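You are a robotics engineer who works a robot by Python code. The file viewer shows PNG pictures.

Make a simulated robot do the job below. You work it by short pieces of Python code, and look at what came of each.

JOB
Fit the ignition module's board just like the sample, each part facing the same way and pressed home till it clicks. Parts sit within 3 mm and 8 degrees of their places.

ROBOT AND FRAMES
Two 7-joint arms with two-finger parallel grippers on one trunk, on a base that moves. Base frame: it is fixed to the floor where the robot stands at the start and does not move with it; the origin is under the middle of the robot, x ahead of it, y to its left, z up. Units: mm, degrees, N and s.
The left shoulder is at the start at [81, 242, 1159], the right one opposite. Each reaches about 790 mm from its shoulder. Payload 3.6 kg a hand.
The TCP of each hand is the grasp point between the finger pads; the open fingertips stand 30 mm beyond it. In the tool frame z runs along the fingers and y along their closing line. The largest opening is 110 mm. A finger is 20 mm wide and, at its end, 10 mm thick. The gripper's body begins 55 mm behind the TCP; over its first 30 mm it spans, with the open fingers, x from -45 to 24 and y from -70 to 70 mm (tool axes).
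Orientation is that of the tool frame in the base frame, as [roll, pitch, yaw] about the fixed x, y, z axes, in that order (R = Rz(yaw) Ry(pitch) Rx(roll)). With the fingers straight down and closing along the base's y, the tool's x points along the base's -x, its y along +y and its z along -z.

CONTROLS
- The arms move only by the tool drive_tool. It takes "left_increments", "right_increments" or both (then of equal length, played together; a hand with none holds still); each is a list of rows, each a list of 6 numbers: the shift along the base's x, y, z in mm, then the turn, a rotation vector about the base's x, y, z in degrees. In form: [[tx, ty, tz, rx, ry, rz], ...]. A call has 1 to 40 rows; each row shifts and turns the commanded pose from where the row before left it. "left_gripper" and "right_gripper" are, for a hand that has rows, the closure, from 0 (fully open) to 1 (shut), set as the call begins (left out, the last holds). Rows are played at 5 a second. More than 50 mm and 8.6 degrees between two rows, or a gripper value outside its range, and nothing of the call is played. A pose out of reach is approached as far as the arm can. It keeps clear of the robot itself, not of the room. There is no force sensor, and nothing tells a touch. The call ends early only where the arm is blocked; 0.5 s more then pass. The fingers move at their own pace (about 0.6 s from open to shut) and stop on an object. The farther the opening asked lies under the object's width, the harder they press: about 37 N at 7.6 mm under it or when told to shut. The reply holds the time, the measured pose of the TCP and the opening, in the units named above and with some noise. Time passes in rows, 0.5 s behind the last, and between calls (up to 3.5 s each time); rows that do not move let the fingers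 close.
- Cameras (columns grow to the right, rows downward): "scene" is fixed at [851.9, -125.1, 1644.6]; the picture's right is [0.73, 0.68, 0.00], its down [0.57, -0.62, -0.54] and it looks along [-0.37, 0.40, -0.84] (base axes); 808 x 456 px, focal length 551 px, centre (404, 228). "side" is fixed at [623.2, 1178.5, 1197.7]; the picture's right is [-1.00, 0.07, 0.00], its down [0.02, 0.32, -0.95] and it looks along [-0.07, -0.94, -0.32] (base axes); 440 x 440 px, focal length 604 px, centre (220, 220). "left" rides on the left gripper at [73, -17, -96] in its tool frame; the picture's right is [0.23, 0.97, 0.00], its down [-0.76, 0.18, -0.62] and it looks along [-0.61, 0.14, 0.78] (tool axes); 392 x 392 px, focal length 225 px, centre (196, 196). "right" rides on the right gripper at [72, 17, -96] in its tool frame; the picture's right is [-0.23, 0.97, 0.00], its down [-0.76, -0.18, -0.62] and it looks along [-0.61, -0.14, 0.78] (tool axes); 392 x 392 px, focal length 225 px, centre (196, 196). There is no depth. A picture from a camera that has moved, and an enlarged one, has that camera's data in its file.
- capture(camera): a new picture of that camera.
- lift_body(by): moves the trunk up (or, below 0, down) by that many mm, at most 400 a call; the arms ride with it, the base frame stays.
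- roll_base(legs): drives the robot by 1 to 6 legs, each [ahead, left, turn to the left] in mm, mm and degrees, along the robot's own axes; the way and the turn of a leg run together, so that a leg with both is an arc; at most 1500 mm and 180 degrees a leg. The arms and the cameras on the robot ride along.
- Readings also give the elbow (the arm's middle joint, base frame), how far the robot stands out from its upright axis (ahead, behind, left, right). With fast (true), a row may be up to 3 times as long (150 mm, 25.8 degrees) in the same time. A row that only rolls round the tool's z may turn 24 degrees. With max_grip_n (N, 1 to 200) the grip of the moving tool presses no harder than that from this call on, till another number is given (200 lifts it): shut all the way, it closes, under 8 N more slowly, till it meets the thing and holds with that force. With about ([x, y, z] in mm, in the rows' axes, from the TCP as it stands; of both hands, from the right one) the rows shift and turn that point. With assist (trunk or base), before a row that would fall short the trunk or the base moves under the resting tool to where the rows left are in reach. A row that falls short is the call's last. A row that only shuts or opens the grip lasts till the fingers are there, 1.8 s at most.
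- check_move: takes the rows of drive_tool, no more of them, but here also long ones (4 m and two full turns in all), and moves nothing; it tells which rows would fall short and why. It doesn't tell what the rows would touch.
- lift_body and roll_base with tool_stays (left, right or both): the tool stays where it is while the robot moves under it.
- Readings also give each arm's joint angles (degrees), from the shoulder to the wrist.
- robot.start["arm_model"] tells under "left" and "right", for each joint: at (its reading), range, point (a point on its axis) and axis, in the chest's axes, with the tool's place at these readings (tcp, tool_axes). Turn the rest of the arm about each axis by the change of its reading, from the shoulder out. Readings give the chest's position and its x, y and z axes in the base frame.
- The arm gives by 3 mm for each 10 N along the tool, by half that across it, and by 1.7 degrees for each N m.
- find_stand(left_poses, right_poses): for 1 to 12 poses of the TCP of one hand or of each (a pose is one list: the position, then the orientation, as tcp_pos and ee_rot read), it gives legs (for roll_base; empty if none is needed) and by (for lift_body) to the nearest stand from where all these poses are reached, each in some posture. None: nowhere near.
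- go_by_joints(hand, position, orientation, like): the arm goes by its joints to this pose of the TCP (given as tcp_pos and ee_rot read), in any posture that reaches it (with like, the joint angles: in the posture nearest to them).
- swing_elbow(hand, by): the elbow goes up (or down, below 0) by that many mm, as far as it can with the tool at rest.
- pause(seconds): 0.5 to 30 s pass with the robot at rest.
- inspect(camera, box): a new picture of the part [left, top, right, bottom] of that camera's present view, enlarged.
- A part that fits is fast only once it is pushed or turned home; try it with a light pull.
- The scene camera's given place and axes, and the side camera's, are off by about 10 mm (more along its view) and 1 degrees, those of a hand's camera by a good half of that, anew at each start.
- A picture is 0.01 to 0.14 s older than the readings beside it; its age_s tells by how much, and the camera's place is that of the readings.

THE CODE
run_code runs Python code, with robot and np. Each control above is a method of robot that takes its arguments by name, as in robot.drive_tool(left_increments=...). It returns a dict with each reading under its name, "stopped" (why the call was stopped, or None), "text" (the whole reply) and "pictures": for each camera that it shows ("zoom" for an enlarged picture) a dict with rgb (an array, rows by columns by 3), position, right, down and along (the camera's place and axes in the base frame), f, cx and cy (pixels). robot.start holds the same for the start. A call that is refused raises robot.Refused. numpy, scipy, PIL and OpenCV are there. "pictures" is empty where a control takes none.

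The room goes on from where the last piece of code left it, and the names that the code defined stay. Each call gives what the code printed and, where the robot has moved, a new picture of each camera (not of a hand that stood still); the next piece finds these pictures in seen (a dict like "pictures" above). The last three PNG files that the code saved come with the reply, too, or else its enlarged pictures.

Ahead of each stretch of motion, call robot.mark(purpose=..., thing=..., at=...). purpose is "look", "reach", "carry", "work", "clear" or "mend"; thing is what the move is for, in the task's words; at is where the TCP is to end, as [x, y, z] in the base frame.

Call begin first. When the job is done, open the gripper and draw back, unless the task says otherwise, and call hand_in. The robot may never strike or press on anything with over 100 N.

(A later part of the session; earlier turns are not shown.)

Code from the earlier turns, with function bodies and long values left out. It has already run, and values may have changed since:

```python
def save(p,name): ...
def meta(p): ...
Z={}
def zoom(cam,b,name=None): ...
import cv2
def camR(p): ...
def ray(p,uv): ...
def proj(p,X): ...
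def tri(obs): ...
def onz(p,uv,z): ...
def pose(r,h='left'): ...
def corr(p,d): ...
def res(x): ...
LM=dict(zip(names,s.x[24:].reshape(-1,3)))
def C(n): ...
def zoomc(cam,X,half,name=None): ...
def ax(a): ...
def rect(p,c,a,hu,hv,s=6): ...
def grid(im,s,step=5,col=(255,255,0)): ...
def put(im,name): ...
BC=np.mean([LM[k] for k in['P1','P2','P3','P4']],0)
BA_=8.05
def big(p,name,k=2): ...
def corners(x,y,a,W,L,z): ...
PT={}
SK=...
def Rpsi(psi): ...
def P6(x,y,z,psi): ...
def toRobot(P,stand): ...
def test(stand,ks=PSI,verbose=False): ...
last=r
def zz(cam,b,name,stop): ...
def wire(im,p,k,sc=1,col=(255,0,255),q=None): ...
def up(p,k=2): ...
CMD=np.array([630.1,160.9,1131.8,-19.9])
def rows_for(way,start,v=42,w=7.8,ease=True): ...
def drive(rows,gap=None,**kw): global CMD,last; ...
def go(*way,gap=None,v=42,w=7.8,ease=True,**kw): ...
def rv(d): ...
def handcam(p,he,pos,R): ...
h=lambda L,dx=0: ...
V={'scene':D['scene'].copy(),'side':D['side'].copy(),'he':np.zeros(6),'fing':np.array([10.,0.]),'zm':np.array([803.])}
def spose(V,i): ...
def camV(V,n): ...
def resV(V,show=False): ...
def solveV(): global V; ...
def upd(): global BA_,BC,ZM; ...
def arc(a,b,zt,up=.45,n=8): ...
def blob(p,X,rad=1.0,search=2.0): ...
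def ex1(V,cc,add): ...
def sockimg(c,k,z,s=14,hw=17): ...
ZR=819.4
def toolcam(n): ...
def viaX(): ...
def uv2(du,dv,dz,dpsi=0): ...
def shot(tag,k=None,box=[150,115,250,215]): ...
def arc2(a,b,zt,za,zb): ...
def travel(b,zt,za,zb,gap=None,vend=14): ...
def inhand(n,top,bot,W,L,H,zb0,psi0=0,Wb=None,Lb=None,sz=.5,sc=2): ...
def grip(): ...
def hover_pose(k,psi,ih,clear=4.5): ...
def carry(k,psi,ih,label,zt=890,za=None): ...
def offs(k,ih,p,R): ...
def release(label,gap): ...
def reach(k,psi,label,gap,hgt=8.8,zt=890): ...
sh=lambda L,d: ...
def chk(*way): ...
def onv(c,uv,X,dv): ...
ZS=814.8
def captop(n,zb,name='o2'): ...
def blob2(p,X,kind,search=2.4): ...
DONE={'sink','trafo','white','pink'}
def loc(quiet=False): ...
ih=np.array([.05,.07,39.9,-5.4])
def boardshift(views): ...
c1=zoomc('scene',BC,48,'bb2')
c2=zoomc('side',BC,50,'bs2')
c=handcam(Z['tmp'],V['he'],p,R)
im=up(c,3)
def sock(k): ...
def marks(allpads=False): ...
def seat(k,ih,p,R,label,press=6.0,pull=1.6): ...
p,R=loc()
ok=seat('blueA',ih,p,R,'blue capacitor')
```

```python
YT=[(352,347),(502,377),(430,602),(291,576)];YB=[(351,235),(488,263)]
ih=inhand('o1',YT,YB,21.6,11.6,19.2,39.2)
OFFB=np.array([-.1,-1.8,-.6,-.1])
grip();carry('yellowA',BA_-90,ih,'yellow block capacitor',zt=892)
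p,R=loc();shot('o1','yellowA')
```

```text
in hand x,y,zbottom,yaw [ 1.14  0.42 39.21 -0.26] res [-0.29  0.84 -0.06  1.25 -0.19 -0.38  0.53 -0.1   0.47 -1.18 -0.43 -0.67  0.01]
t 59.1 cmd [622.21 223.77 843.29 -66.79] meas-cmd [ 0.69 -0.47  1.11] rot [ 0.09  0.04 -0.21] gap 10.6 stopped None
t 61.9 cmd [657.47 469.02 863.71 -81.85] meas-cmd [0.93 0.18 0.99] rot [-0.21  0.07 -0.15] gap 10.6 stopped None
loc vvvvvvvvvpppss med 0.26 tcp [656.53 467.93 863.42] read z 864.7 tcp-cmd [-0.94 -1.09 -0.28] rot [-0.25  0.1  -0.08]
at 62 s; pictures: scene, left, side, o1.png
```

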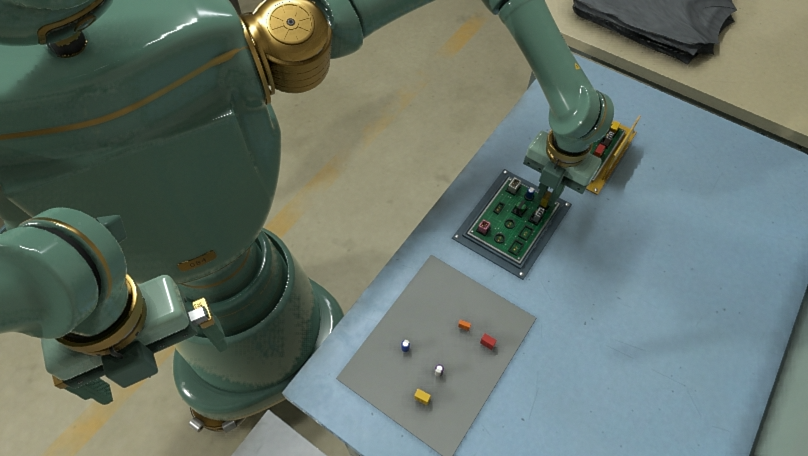

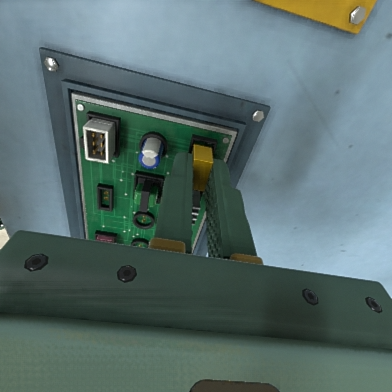

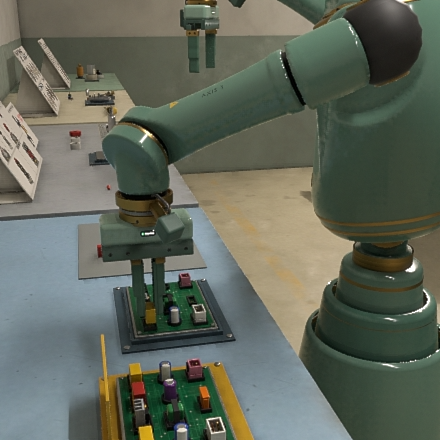

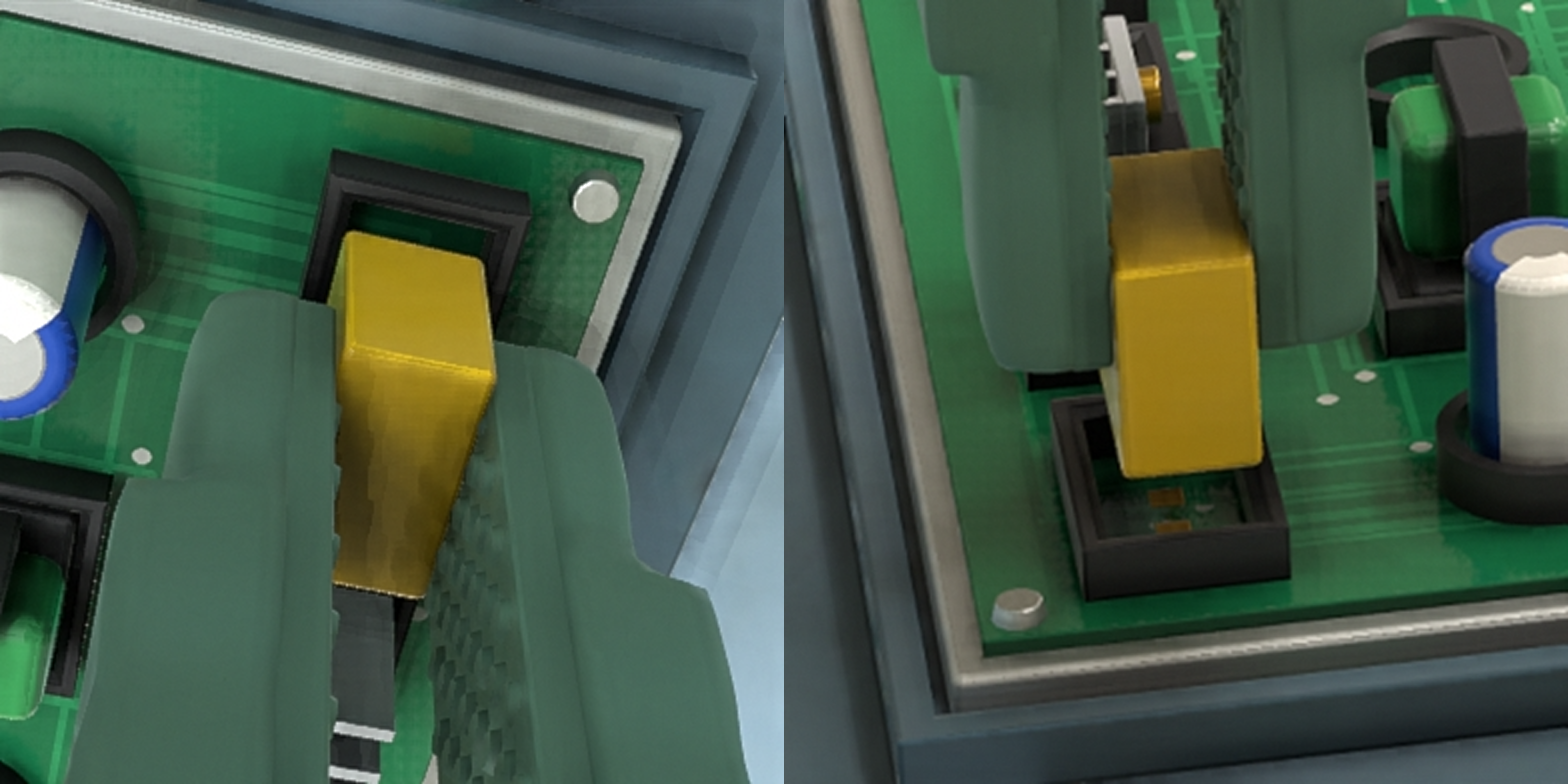

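```python
ZS=814.6
ih=inhand('o1',sh(YT,(-6,-3)),[(345,231),(483,259)],21.6,11.6,19.2,39.4)
ok=seat('yellowA',ih,p,R,'yellow block capacitor',pull=1.4);print(ok);shot('o1','yellowA')
```

```text
in hand x,y,zbottom,yaw [ 1.29 -0.1  39.28 -0.2 ] res [-0.39  0.5  -0.07  1.02 -0.1  -0.39  0.55 -0.2   0.69 -0.87 -0.64 -0.27 -0.25]
to go: u 0.92 v -0.80  bottom z 824.14  yaw err 0.22
t 63.0 cmd [658.49 468.35 853.36 -82.06] meas-cmd [0.31 0.55 0.84] rot [-0.13  0.18  0.06] gap 10.6 stopped None
loc vvvvvvvvvpppss med 0.29 tcp [657.66 467.31 853.73] read z 854.2 tcp-cmd [-0.83 -1.04  0.36] rot [-0.13  0.2   0.19]
bottom 814.4477949944171
t 63.6 cmd [658.49 468.35 848.16 -82.06] meas-cmd [0.31 0.35 5.94] rot [0.1  0.01 0.06] gap 10.6 stopped None
loc vvvvvvvvvpppss med 0.3 tcp [657.57 467.22 853.58] read z 854.1 tcp-cmd [-0.93 -1.14  5.42] rot [0.1  0.04 0.21]
bottom 814.3057918894887
t 64.2 cmd [658.49 468.35 855.26 -82.06] meas-cmd [ 0.41  0.45 -1.06] rot [-0.03  0.2  -0.04] gap 10.6 stopped None
loc vvvvvvvvvpppss med 0.24 tcp [657.69 467.3  853.58] read z 854.2 tcp-cmd [-0.8  -1.05 -1.68] rot [-0.04  0.22  0.15]
rise under pull 0.00
True
at 64 s; pictures: scene, left, side, o1.png
```

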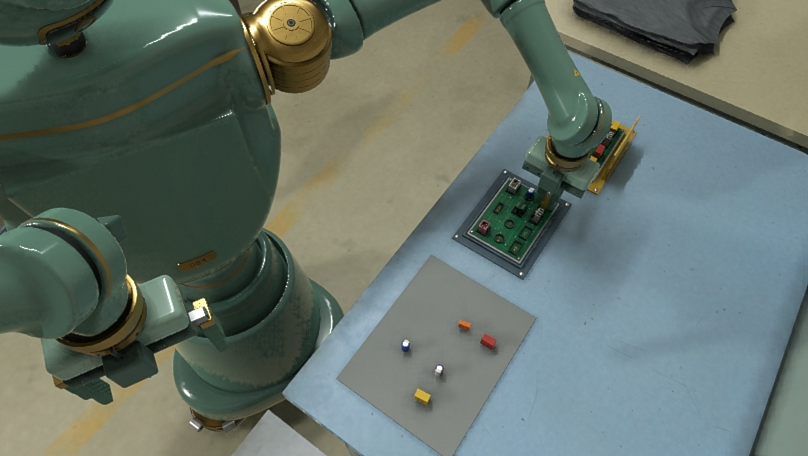

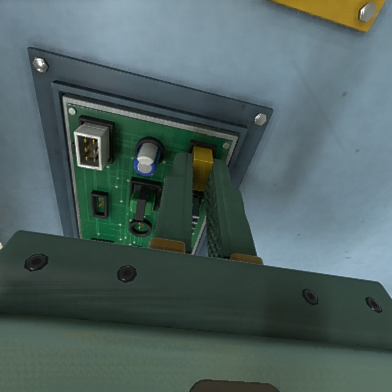

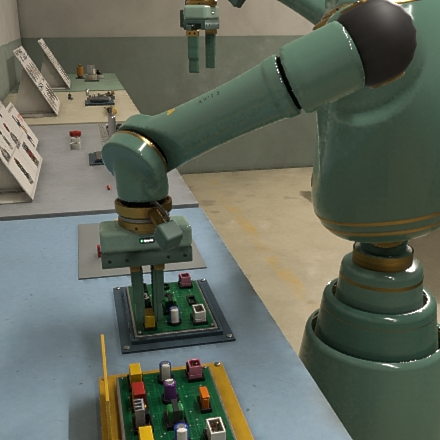

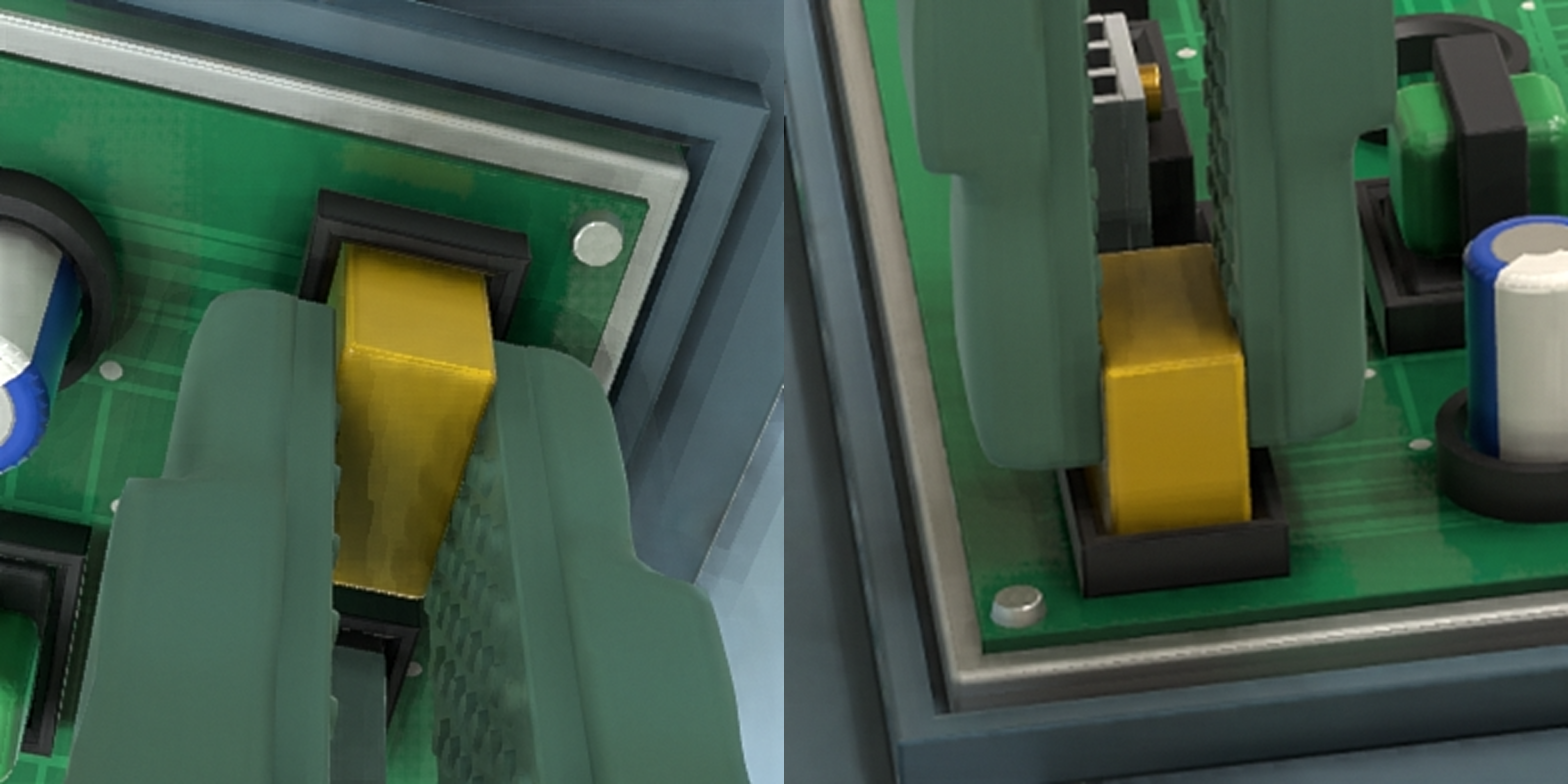

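```python
release('yellow block capacitor',22)
reach('purple',-73,'purple capacitor',23,9.3,zt=890)
shot('o1');zb0=pose(last)[0][2]-ZM+.3;captop('o1',zb0);print(zb0)
```

```text
t 64.8 cmd [658.49 468.35 855.26 -82.06] meas-cmd [ 0.11 -1.15 -0.06] rot [-0.03  0.2  -0.04] gap 21.9 stopped None
loc vvvvvvvppss med 0.31 tcp [658.36 467.21 855.1 ] read z 855.2 tcp-cmd [-0.13 -1.15 -0.17] rot [-0.05  0.21  0.15]
t 68.2 cmd [717.88 102.7  843.59 -72.9 ] meas-cmd [ 1.52 -1.1   0.31] rot [ 0.07  0.12 -0.2 ] gap 22.6 stopped None
40.91370755436007
at 68 s; pictures: scene, left, side, o1.png, o2.png
```

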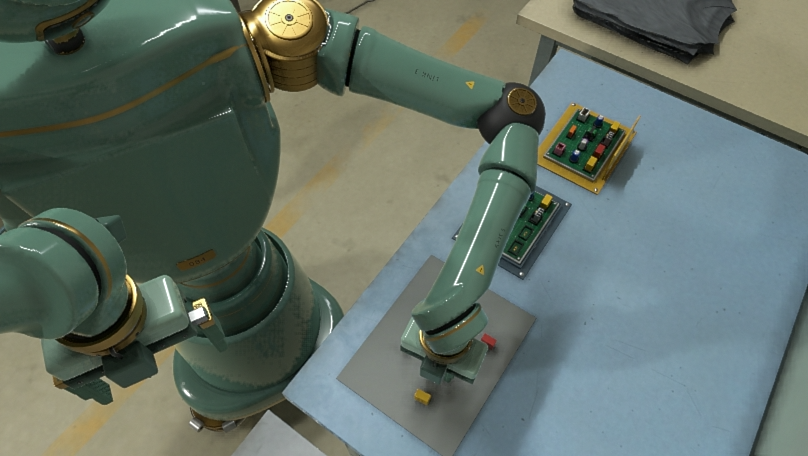

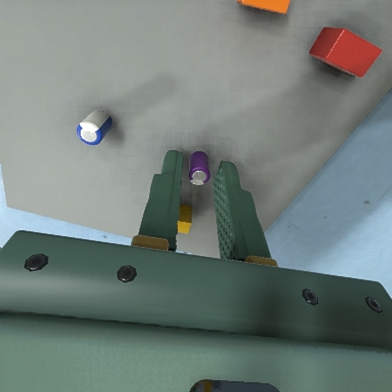

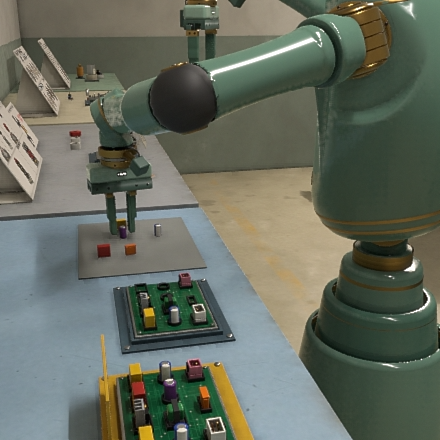

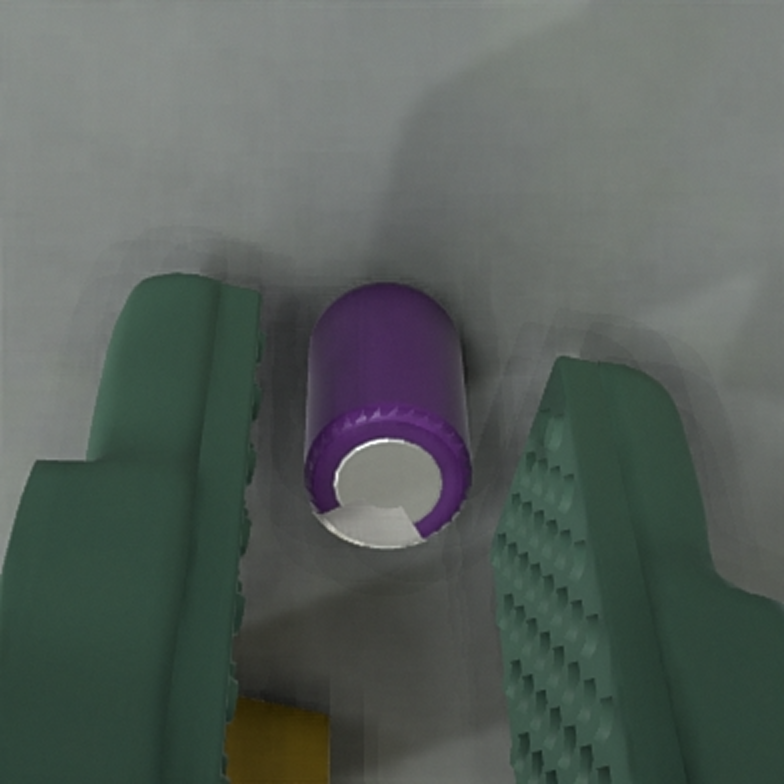

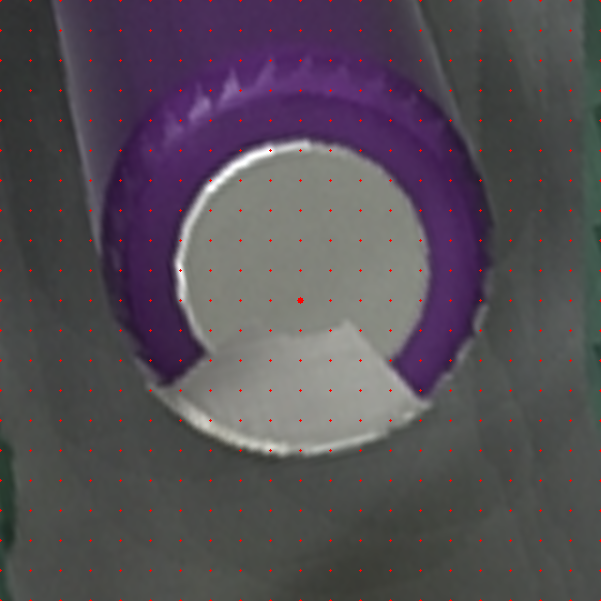

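```python
ih=np.array([1.7,0,39.9,2.7]);OFFB=np.array([-.3,-1.3,-.4,-.1])
grip();carry('purple',BA_-90+ih[3],ih,'purple capacitor',zt=888)
p,R=loc();shot('o1','purple');captop('o1',39.9)
c=zoomc('scene',sock('purple')+[0,0,10],22,'sc');put(up(c,1),'o3')
```

```text
t 68.9 cmd [717.88 102.7  843.59 -72.9 ] meas-cmd [ 0.82 -1.2  -0.29] rot [ 0.07  0.12 -0.2 ] gap 11.5 stopped None
t 71.8 cmd [635.57 390.22 864.2  -79.15] meas-cmd [ 1.23 -1.12  0.2 ] rot [-0.02  0.1   0.15] gap 11.5 stopped None
loc vvvvvvvvvpppvvv med 0.12 tcp [635.83 388.97 864.35] read z 864.4 tcp-cmd [ 0.26 -1.24  0.15] rot [-0.03  0.12  0.25]
at 72 s; pictures: scene, left, side, o1.png, o2.png, o3.png
```

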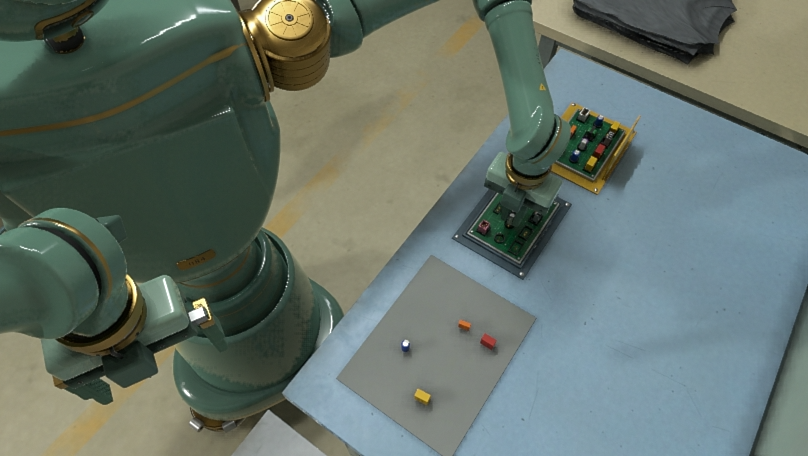

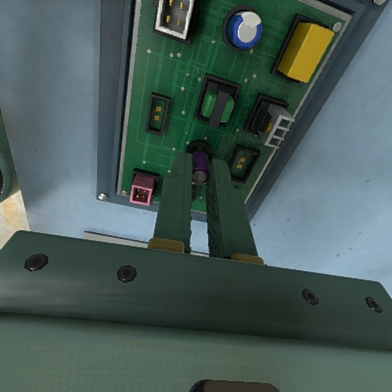

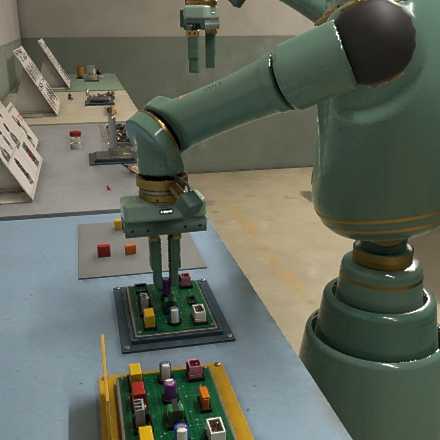

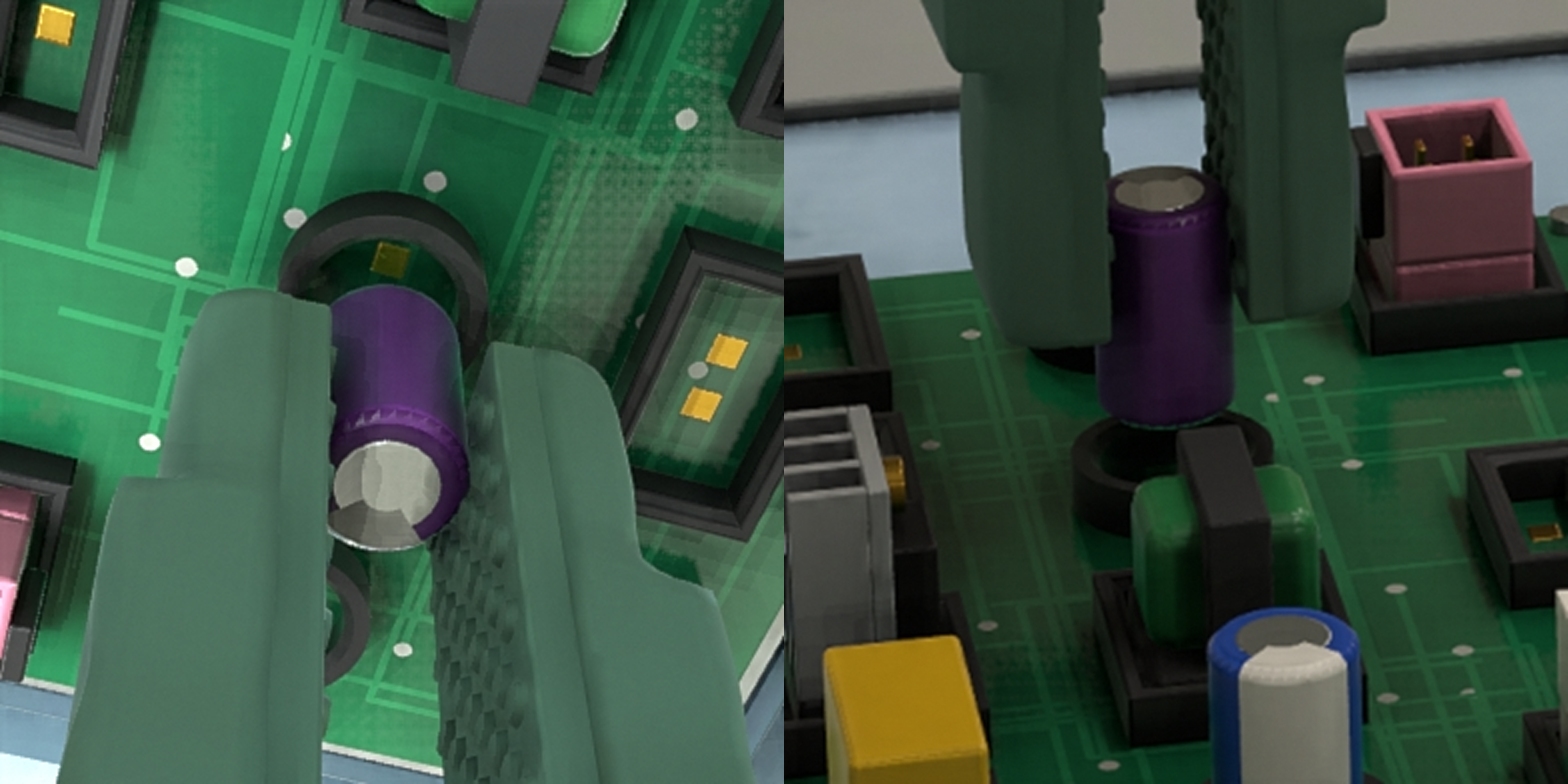

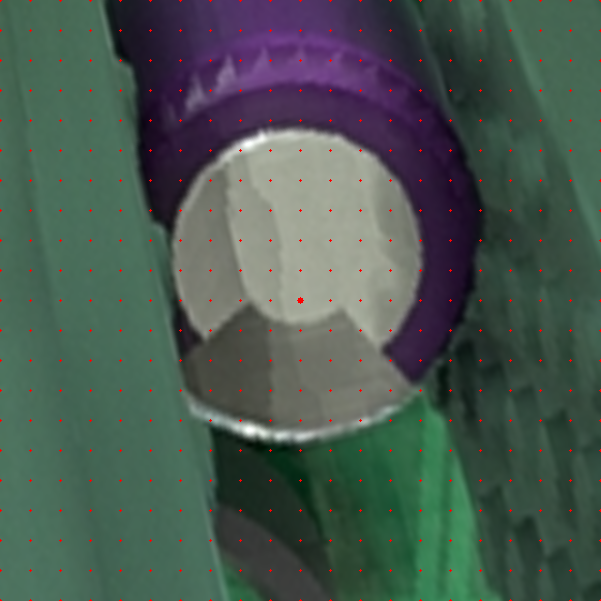

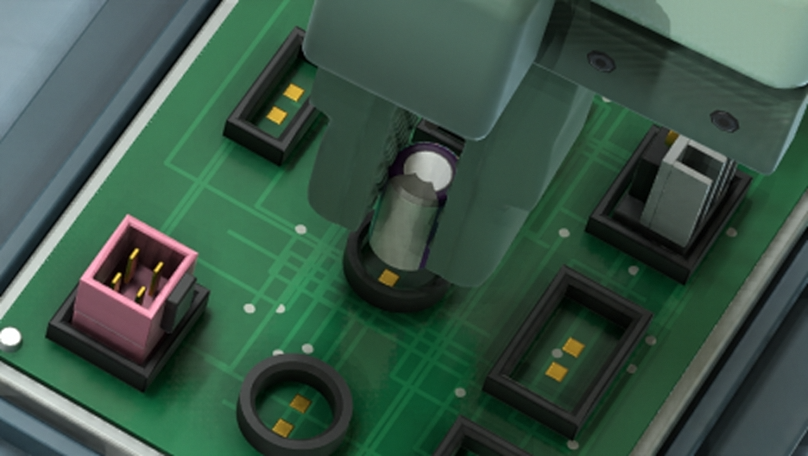

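```python
ih=np.array([1.6,-.07,39.8,3.2])
ok=seat('purple',ih,p,R,'purple capacitor',pull=1.5);print(ok);shot('o1','purple')
```

```text
to go: u -0.41 v 0.14  bottom z 824.55  yaw err -0.15
t 72.8 cmd [635.15 390.29 853.45 -79.  ] meas-cmd [0.95 0.51 1.95] rot [ 0.1   0.02 -0.  ] gap 11.5 stopped None
loc vvvvvvvvvvvppvsv med 0.19 tcp [635.35 389.58 854.9 ] read z 855.4 tcp-cmd [ 0.2  -0.72  1.45] rot [0.07 0.06 0.22]
bottom 815.1010979889073
t 73.4 cmd [635.15 390.29 848.25 -79.  ] meas-cmd [0.95 0.41 7.15] rot [0.29 0.06 0.1 ] gap 11.5 stopped None
loc vvvvvvvvvvvppvsv med 0.27 tcp [635.33 389.46 854.89] read z 855.4 tcp-cmd [ 0.18 -0.84  6.64] rot [0.24 0.05 0.24]
bottom 815.0954452150783
t 74.1 cmd [635.15 390.29 856.24 -79.  ] meas-cmd [ 1.25  0.51 -0.74] rot [ 0.06  0.22 -0.  ] gap 11.5 stopped None
loc vvvvvvvvvvvppvsv med 0.19 tcp [635.47 389.62 854.91] read z 855.5 tcp-cmd [ 0.32 -0.68 -1.33] rot [0.02 0.23 0.17]
rise under pull 0.02
True
at 74 s; pictures: scene, left, side, o1.png
```

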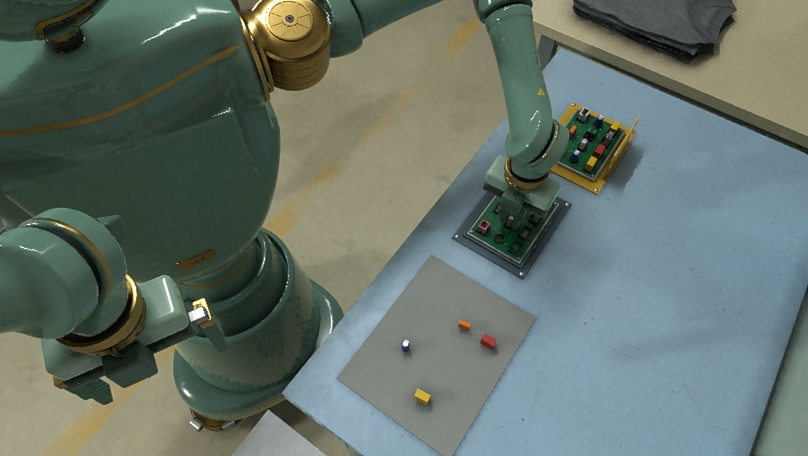

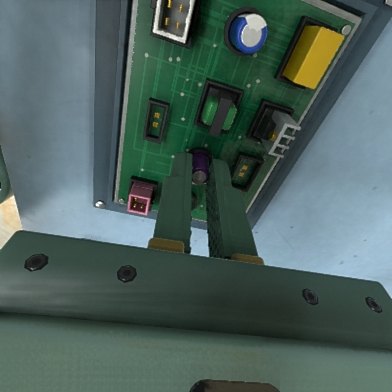

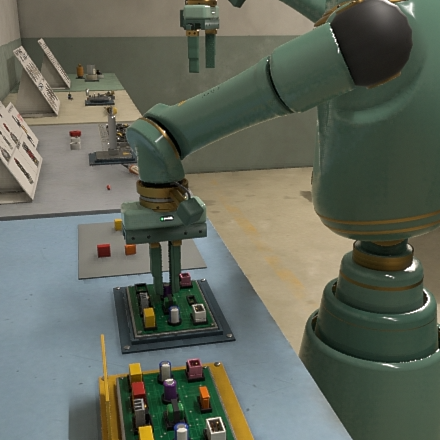

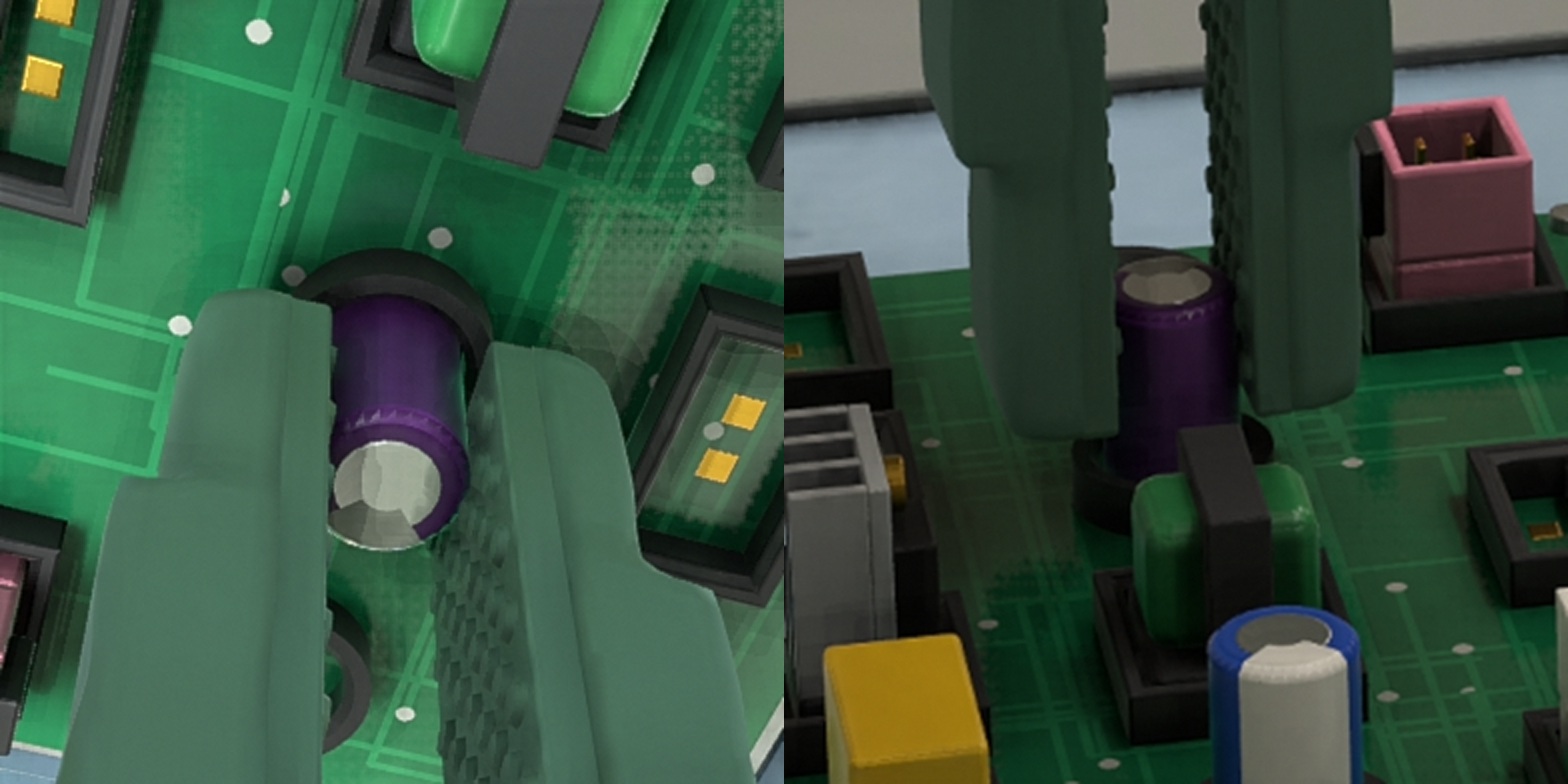

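```python
q=PT['blueB'];s_=sock('blueB')
if chk(CMD+[0,0,30,0],[q['x'],q['y'],880,12],[q['x'],q['y'],842,12],[q['x'],q['y'],880,12],[s_[0],s_[1],890,BA_],[s_[0],s_[1],846,BA_]):
    release('purple capacitor',24)
    reach('blueB',12,'second blue capacitor',24,9.2,zt=888)
    shot('o1');zb0=pose(last)[0][2]-ZM+.3;captop('o1',39.7);print(zb0)
```

```text
every row is in reach
t 74.8 cmd [635.15 390.29 856.24 -79.  ] meas-cmd [ 0.95 -1.59 -0.04] rot [-0.04  0.2  -0.  ] gap 23.6 stopped None
loc vvvvvvvvvvppvsv med 0.2 tcp [635.61 389.3  856.44] read z 856.2 tcp-cmd [ 0.46 -1.    0.2 ] rot [-0.06  0.21  0.08]
t 78.4 cmd [653.28  95.59 843.49  12.1 ] meas-cmd [ 0.02 -1.49 -1.49] rot [ 0.12 -0.08 -0.1 ] gap 23.6 stopped None
39.013707554360096
at 78 s; pictures: scene, left, side, o1.png, o2.png
```

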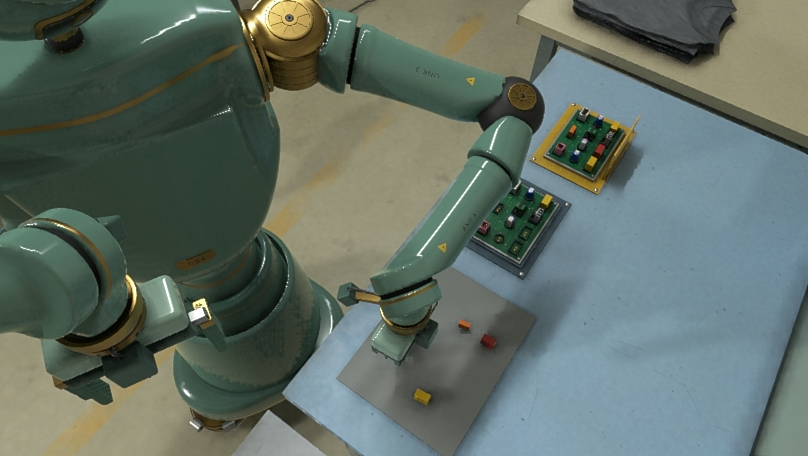

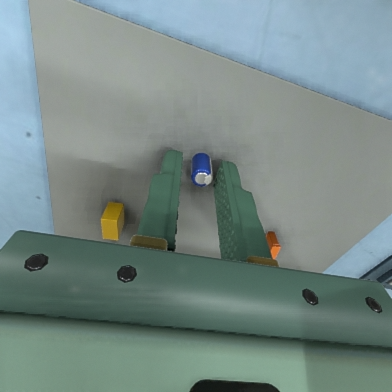

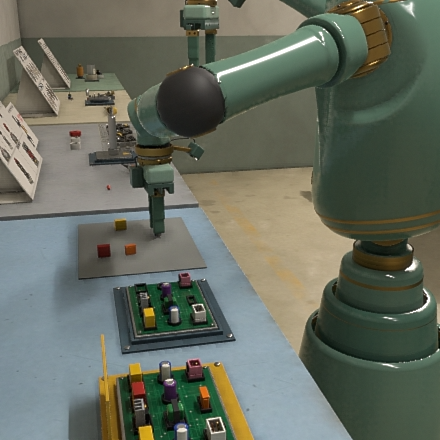

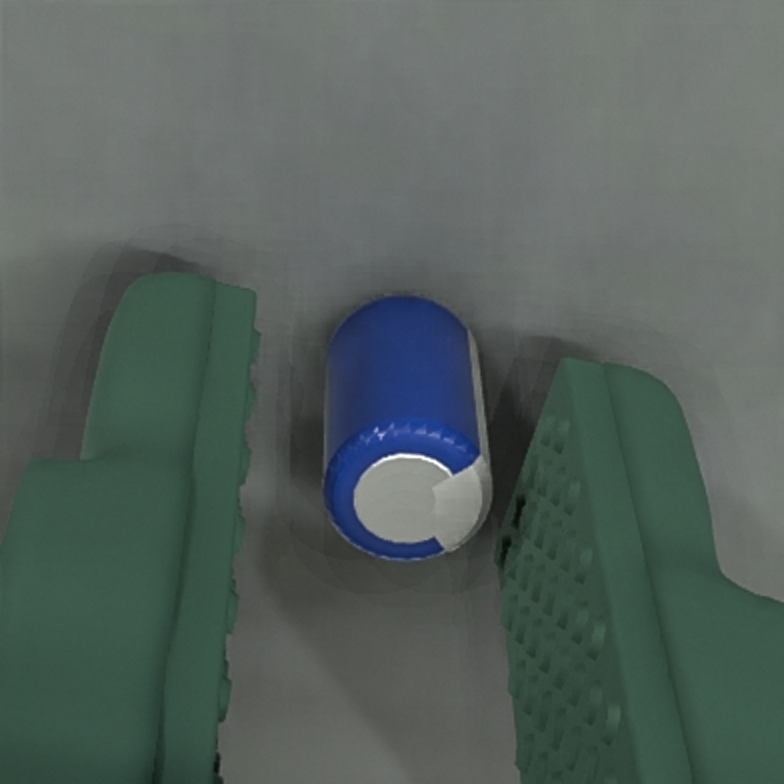

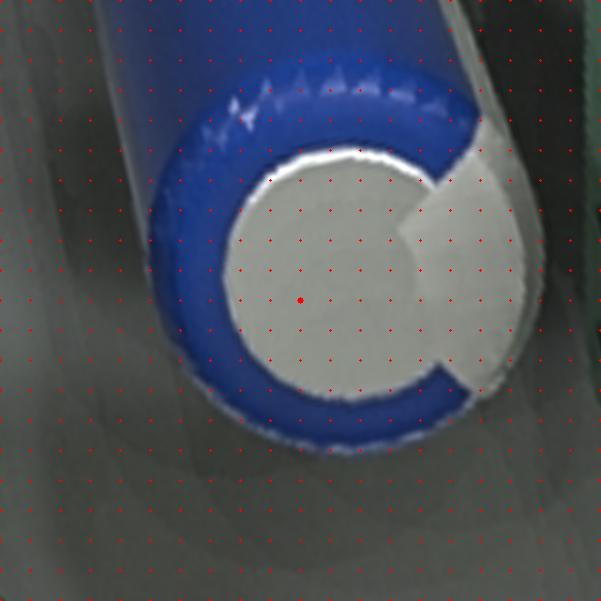

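```python
d=Rpsi(CMD[3])@[0,1.5,0];drive([[float(d[0]),float(d[1]),0.,0.,0.,0.]])
ih=np.array([.9,0,39.5,0.]);OFFB=np.array([0.,-1.3,-.2,-.1])
grip();carry('blueB',BA_,ih,'second blue capacitor',zt=886)
p,R=loc();shot('o1','blueB');captop('o1',39.5)
```

```text
t 78.8 cmd [652.97  97.06 843.49  12.1 ] meas-cmd [ 0.33 -1.56  1.61] rot [ 0.12 -0.08 -0.1 ] gap 23.6 stopped None
t 79.6 cmd [652.97  97.06 843.49  12.1 ] meas-cmd [ 0.03 -0.76 -0.39] rot [ 0.12 -0.08 -0.1 ] gap 11.6 stopped None
t 82.4 cmd [641.02 355.44 863.6    8.15] meas-cmd [ 1.38 -0.14 -0.4 ] rot [0.18 0.13 0.05] gap 11.6 stopped None
loc vvvvvvvvvppvvvs med 0.16 tcp [641.23 354.47 863.81] read z 863.2 tcp-cmd [ 0.22 -0.96  0.21] rot [0.19 0.14 0.17]
at 82 s; pictures: scene, left, side, o1.png, o2.png
```

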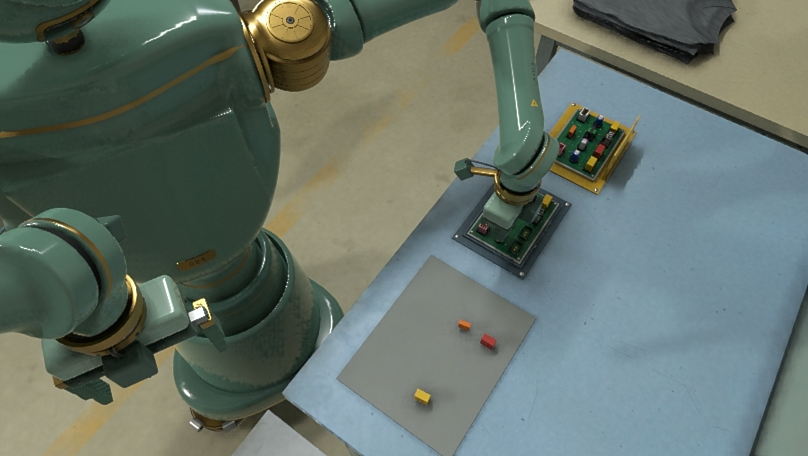

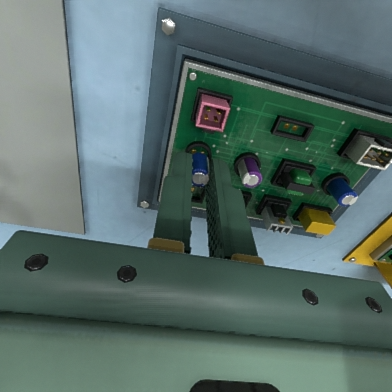

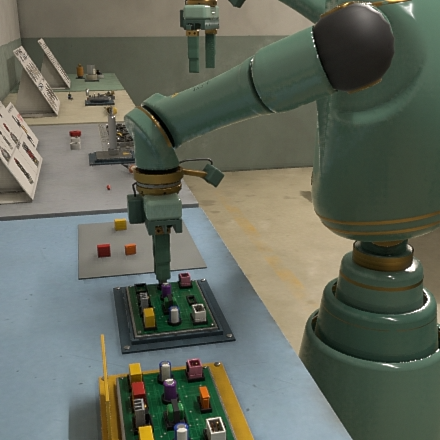

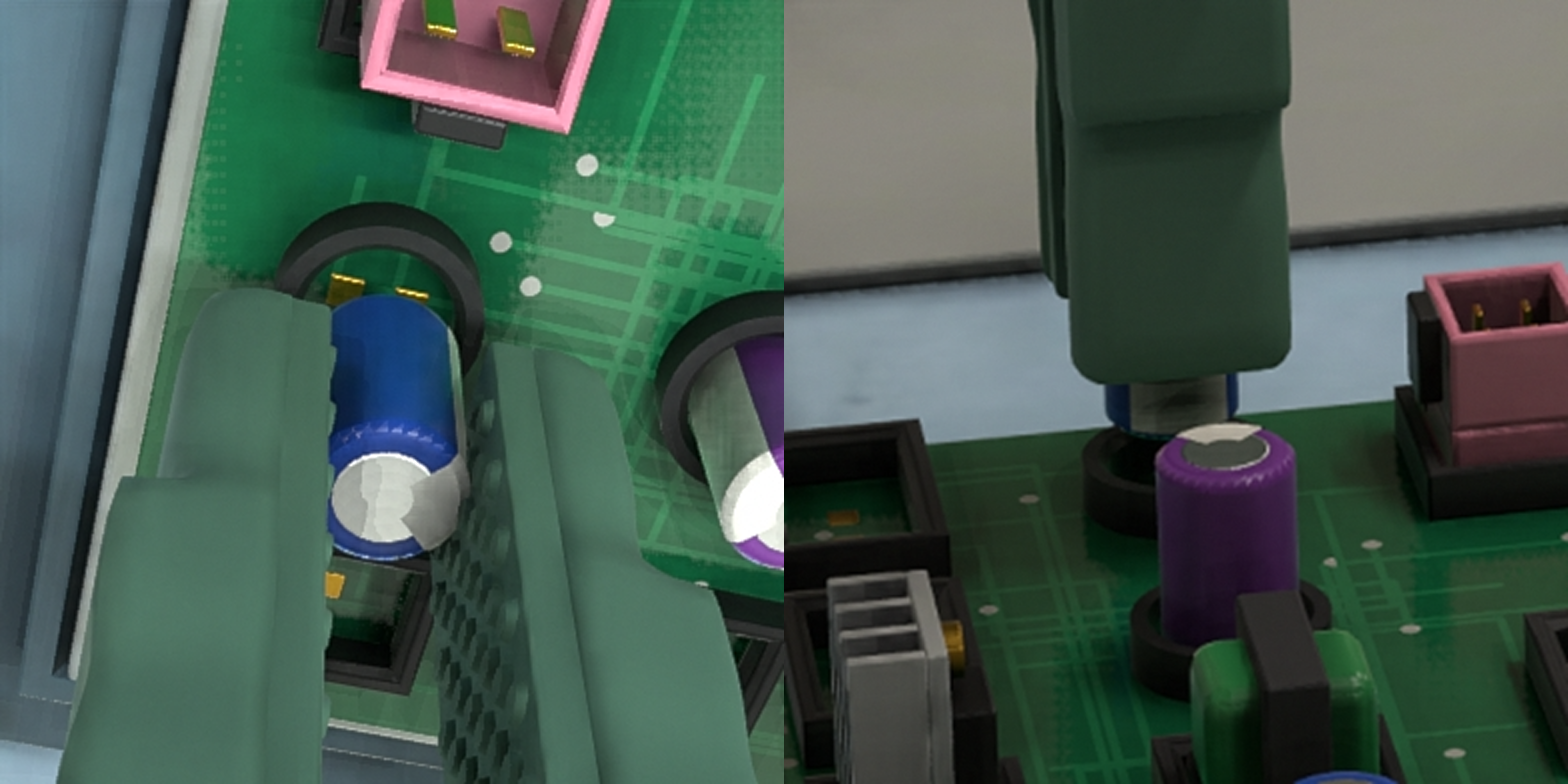

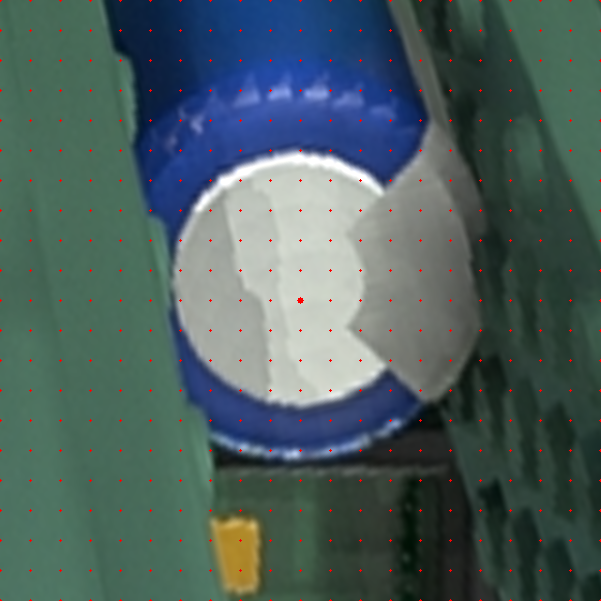

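```python
ih=np.array([.45,-.03,39.8,0.])
ok=seat('blueB',ih,p,R,'second blue capacitor',pull=1.5);print(ok);shot('o1','blueB')
```

```text
to go: u -0.63 v -0.42  bottom z 824.01  yaw err 0.27
t 83.2 cmd [640.45 354.94 853.39   7.89] meas-cmd [ 1.45 -0.54  0.41] rot [ 0.1   0.01 -0.19] gap 11.6 stopped None
loc vvvvvvvvvvppvvsv med 0.26 tcp [640.57 353.95 854.69] read z 853.8 tcp-cmd [ 0.12 -0.99  1.31] rot [ 0.13  0.06 -0.01]
bottom 814.8944002129441
t 83.8 cmd [640.45 354.94 848.19   7.89] meas-cmd [ 1.35 -0.64  5.61] rot [ 0.21 -0.07 -0.19] gap 11.6 stopped None
loc vvvvvvvvvvppvvsv med 0.19 tcp [640.5  353.88 854.63] read z 853.8 tcp-cmd [ 0.04 -1.06  6.44] rot [ 0.24 -0.05  0.01]
bottom 814.8276521283838
t 84.5 cmd [640.45 354.94 855.92   7.89] meas-cmd [ 1.45 -0.64 -2.12] rot [ 0.2   0.03 -0.19] gap 11.6 stopped None
loc vvvvvvvvvvppvvsv med 0.19 tcp [640.59 353.9  854.67] read z 853.8 tcp-cmd [ 0.14 -1.04 -1.25] rot [ 0.22  0.07 -0.03]
rise under pull 0.04
True
at 84 s; pictures: scene, left, side, o1.png
```

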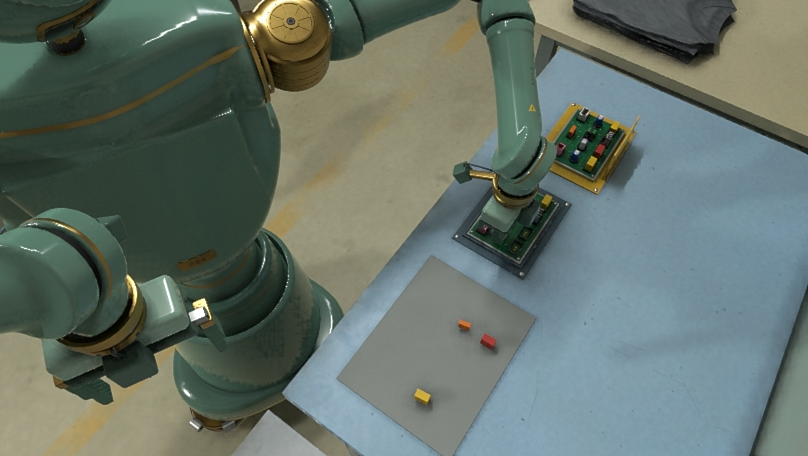

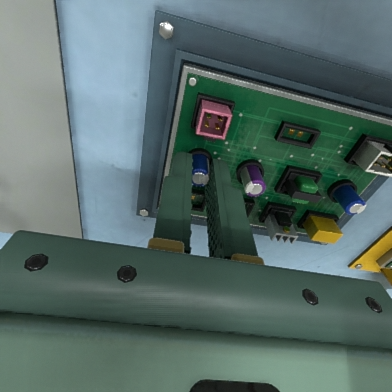

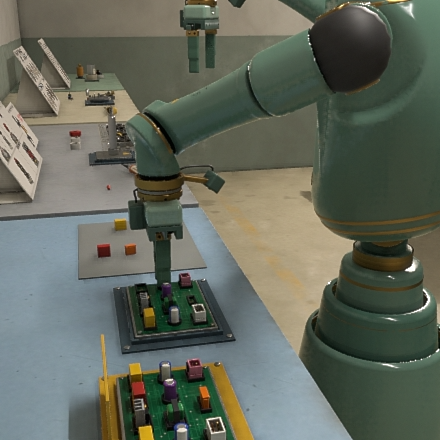

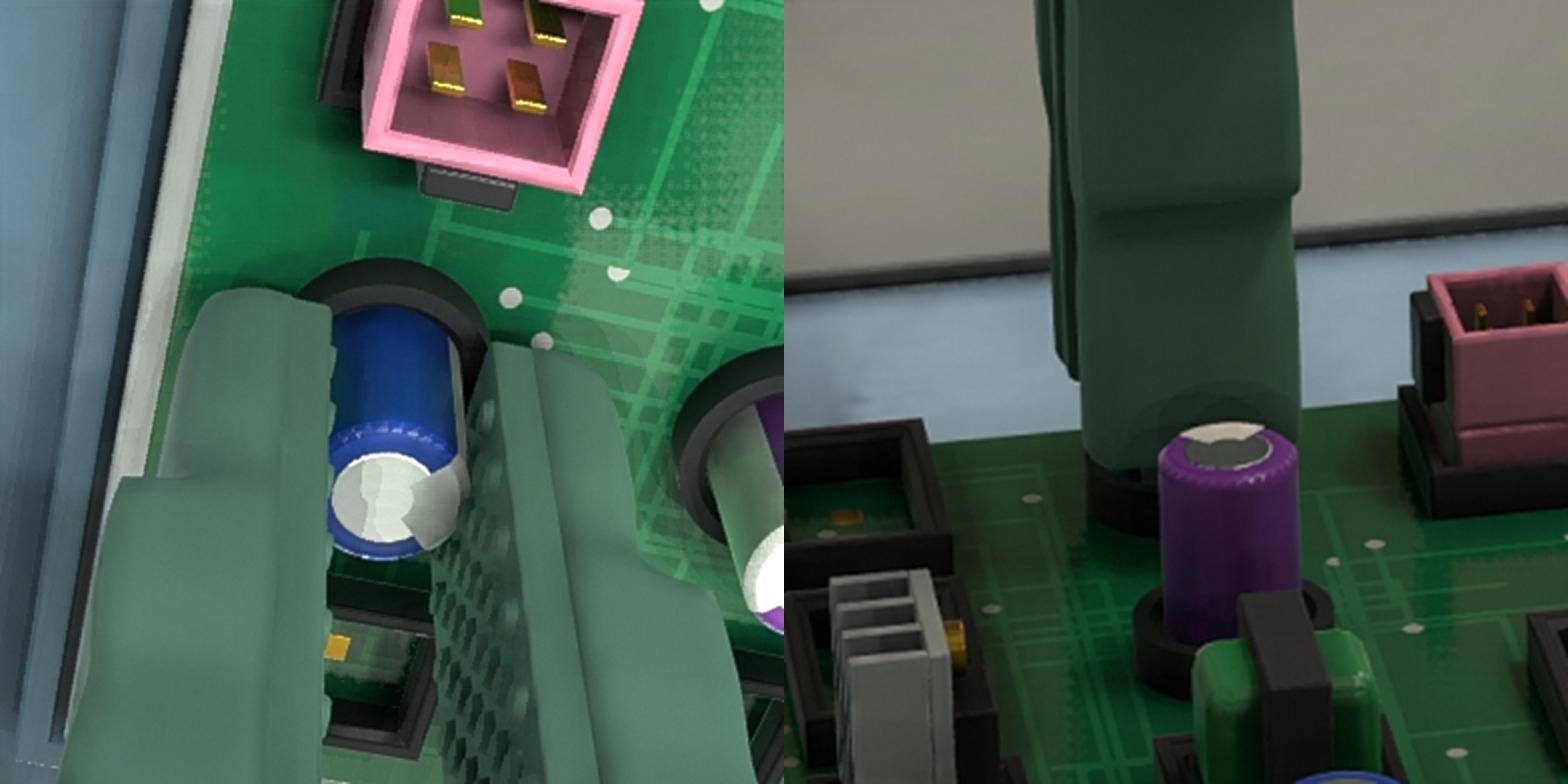

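```python
OFFM=np.array([.2,-.3,-.7,-.1])
release('second blue capacitor',23)
reach('red',PT['red']['a']-90,'red block capacitor',23,9.0,zt=886)
shot('o1');print(pose(last)[0][2]-ZM+.3)
```

```text
t 85.0 cmd [640.45 354.94 855.92   7.89] meas-cmd [ 1.85 -2.24  0.48] rot [ 0.1   0.01 -0.19] gap 22.6 stopped None
loc vvvvvvvvppvvvsv med 0.24 tcp [641.39 352.96 856.11] read z 856.4 tcp-cmd [ 0.94 -1.98  0.2 ] rot [ 0.15  0.04 -0.11]
t 87.4 cmd [744.1  191.87 842.99   9.82] meas-cmd [-0.9  -1.77 -0.69] rot [ 0.07  0.21 -0.32] gap 22.6 stopped None
39.31370755436005
at 87 s; pictures: scene, left, side, o1.png
```

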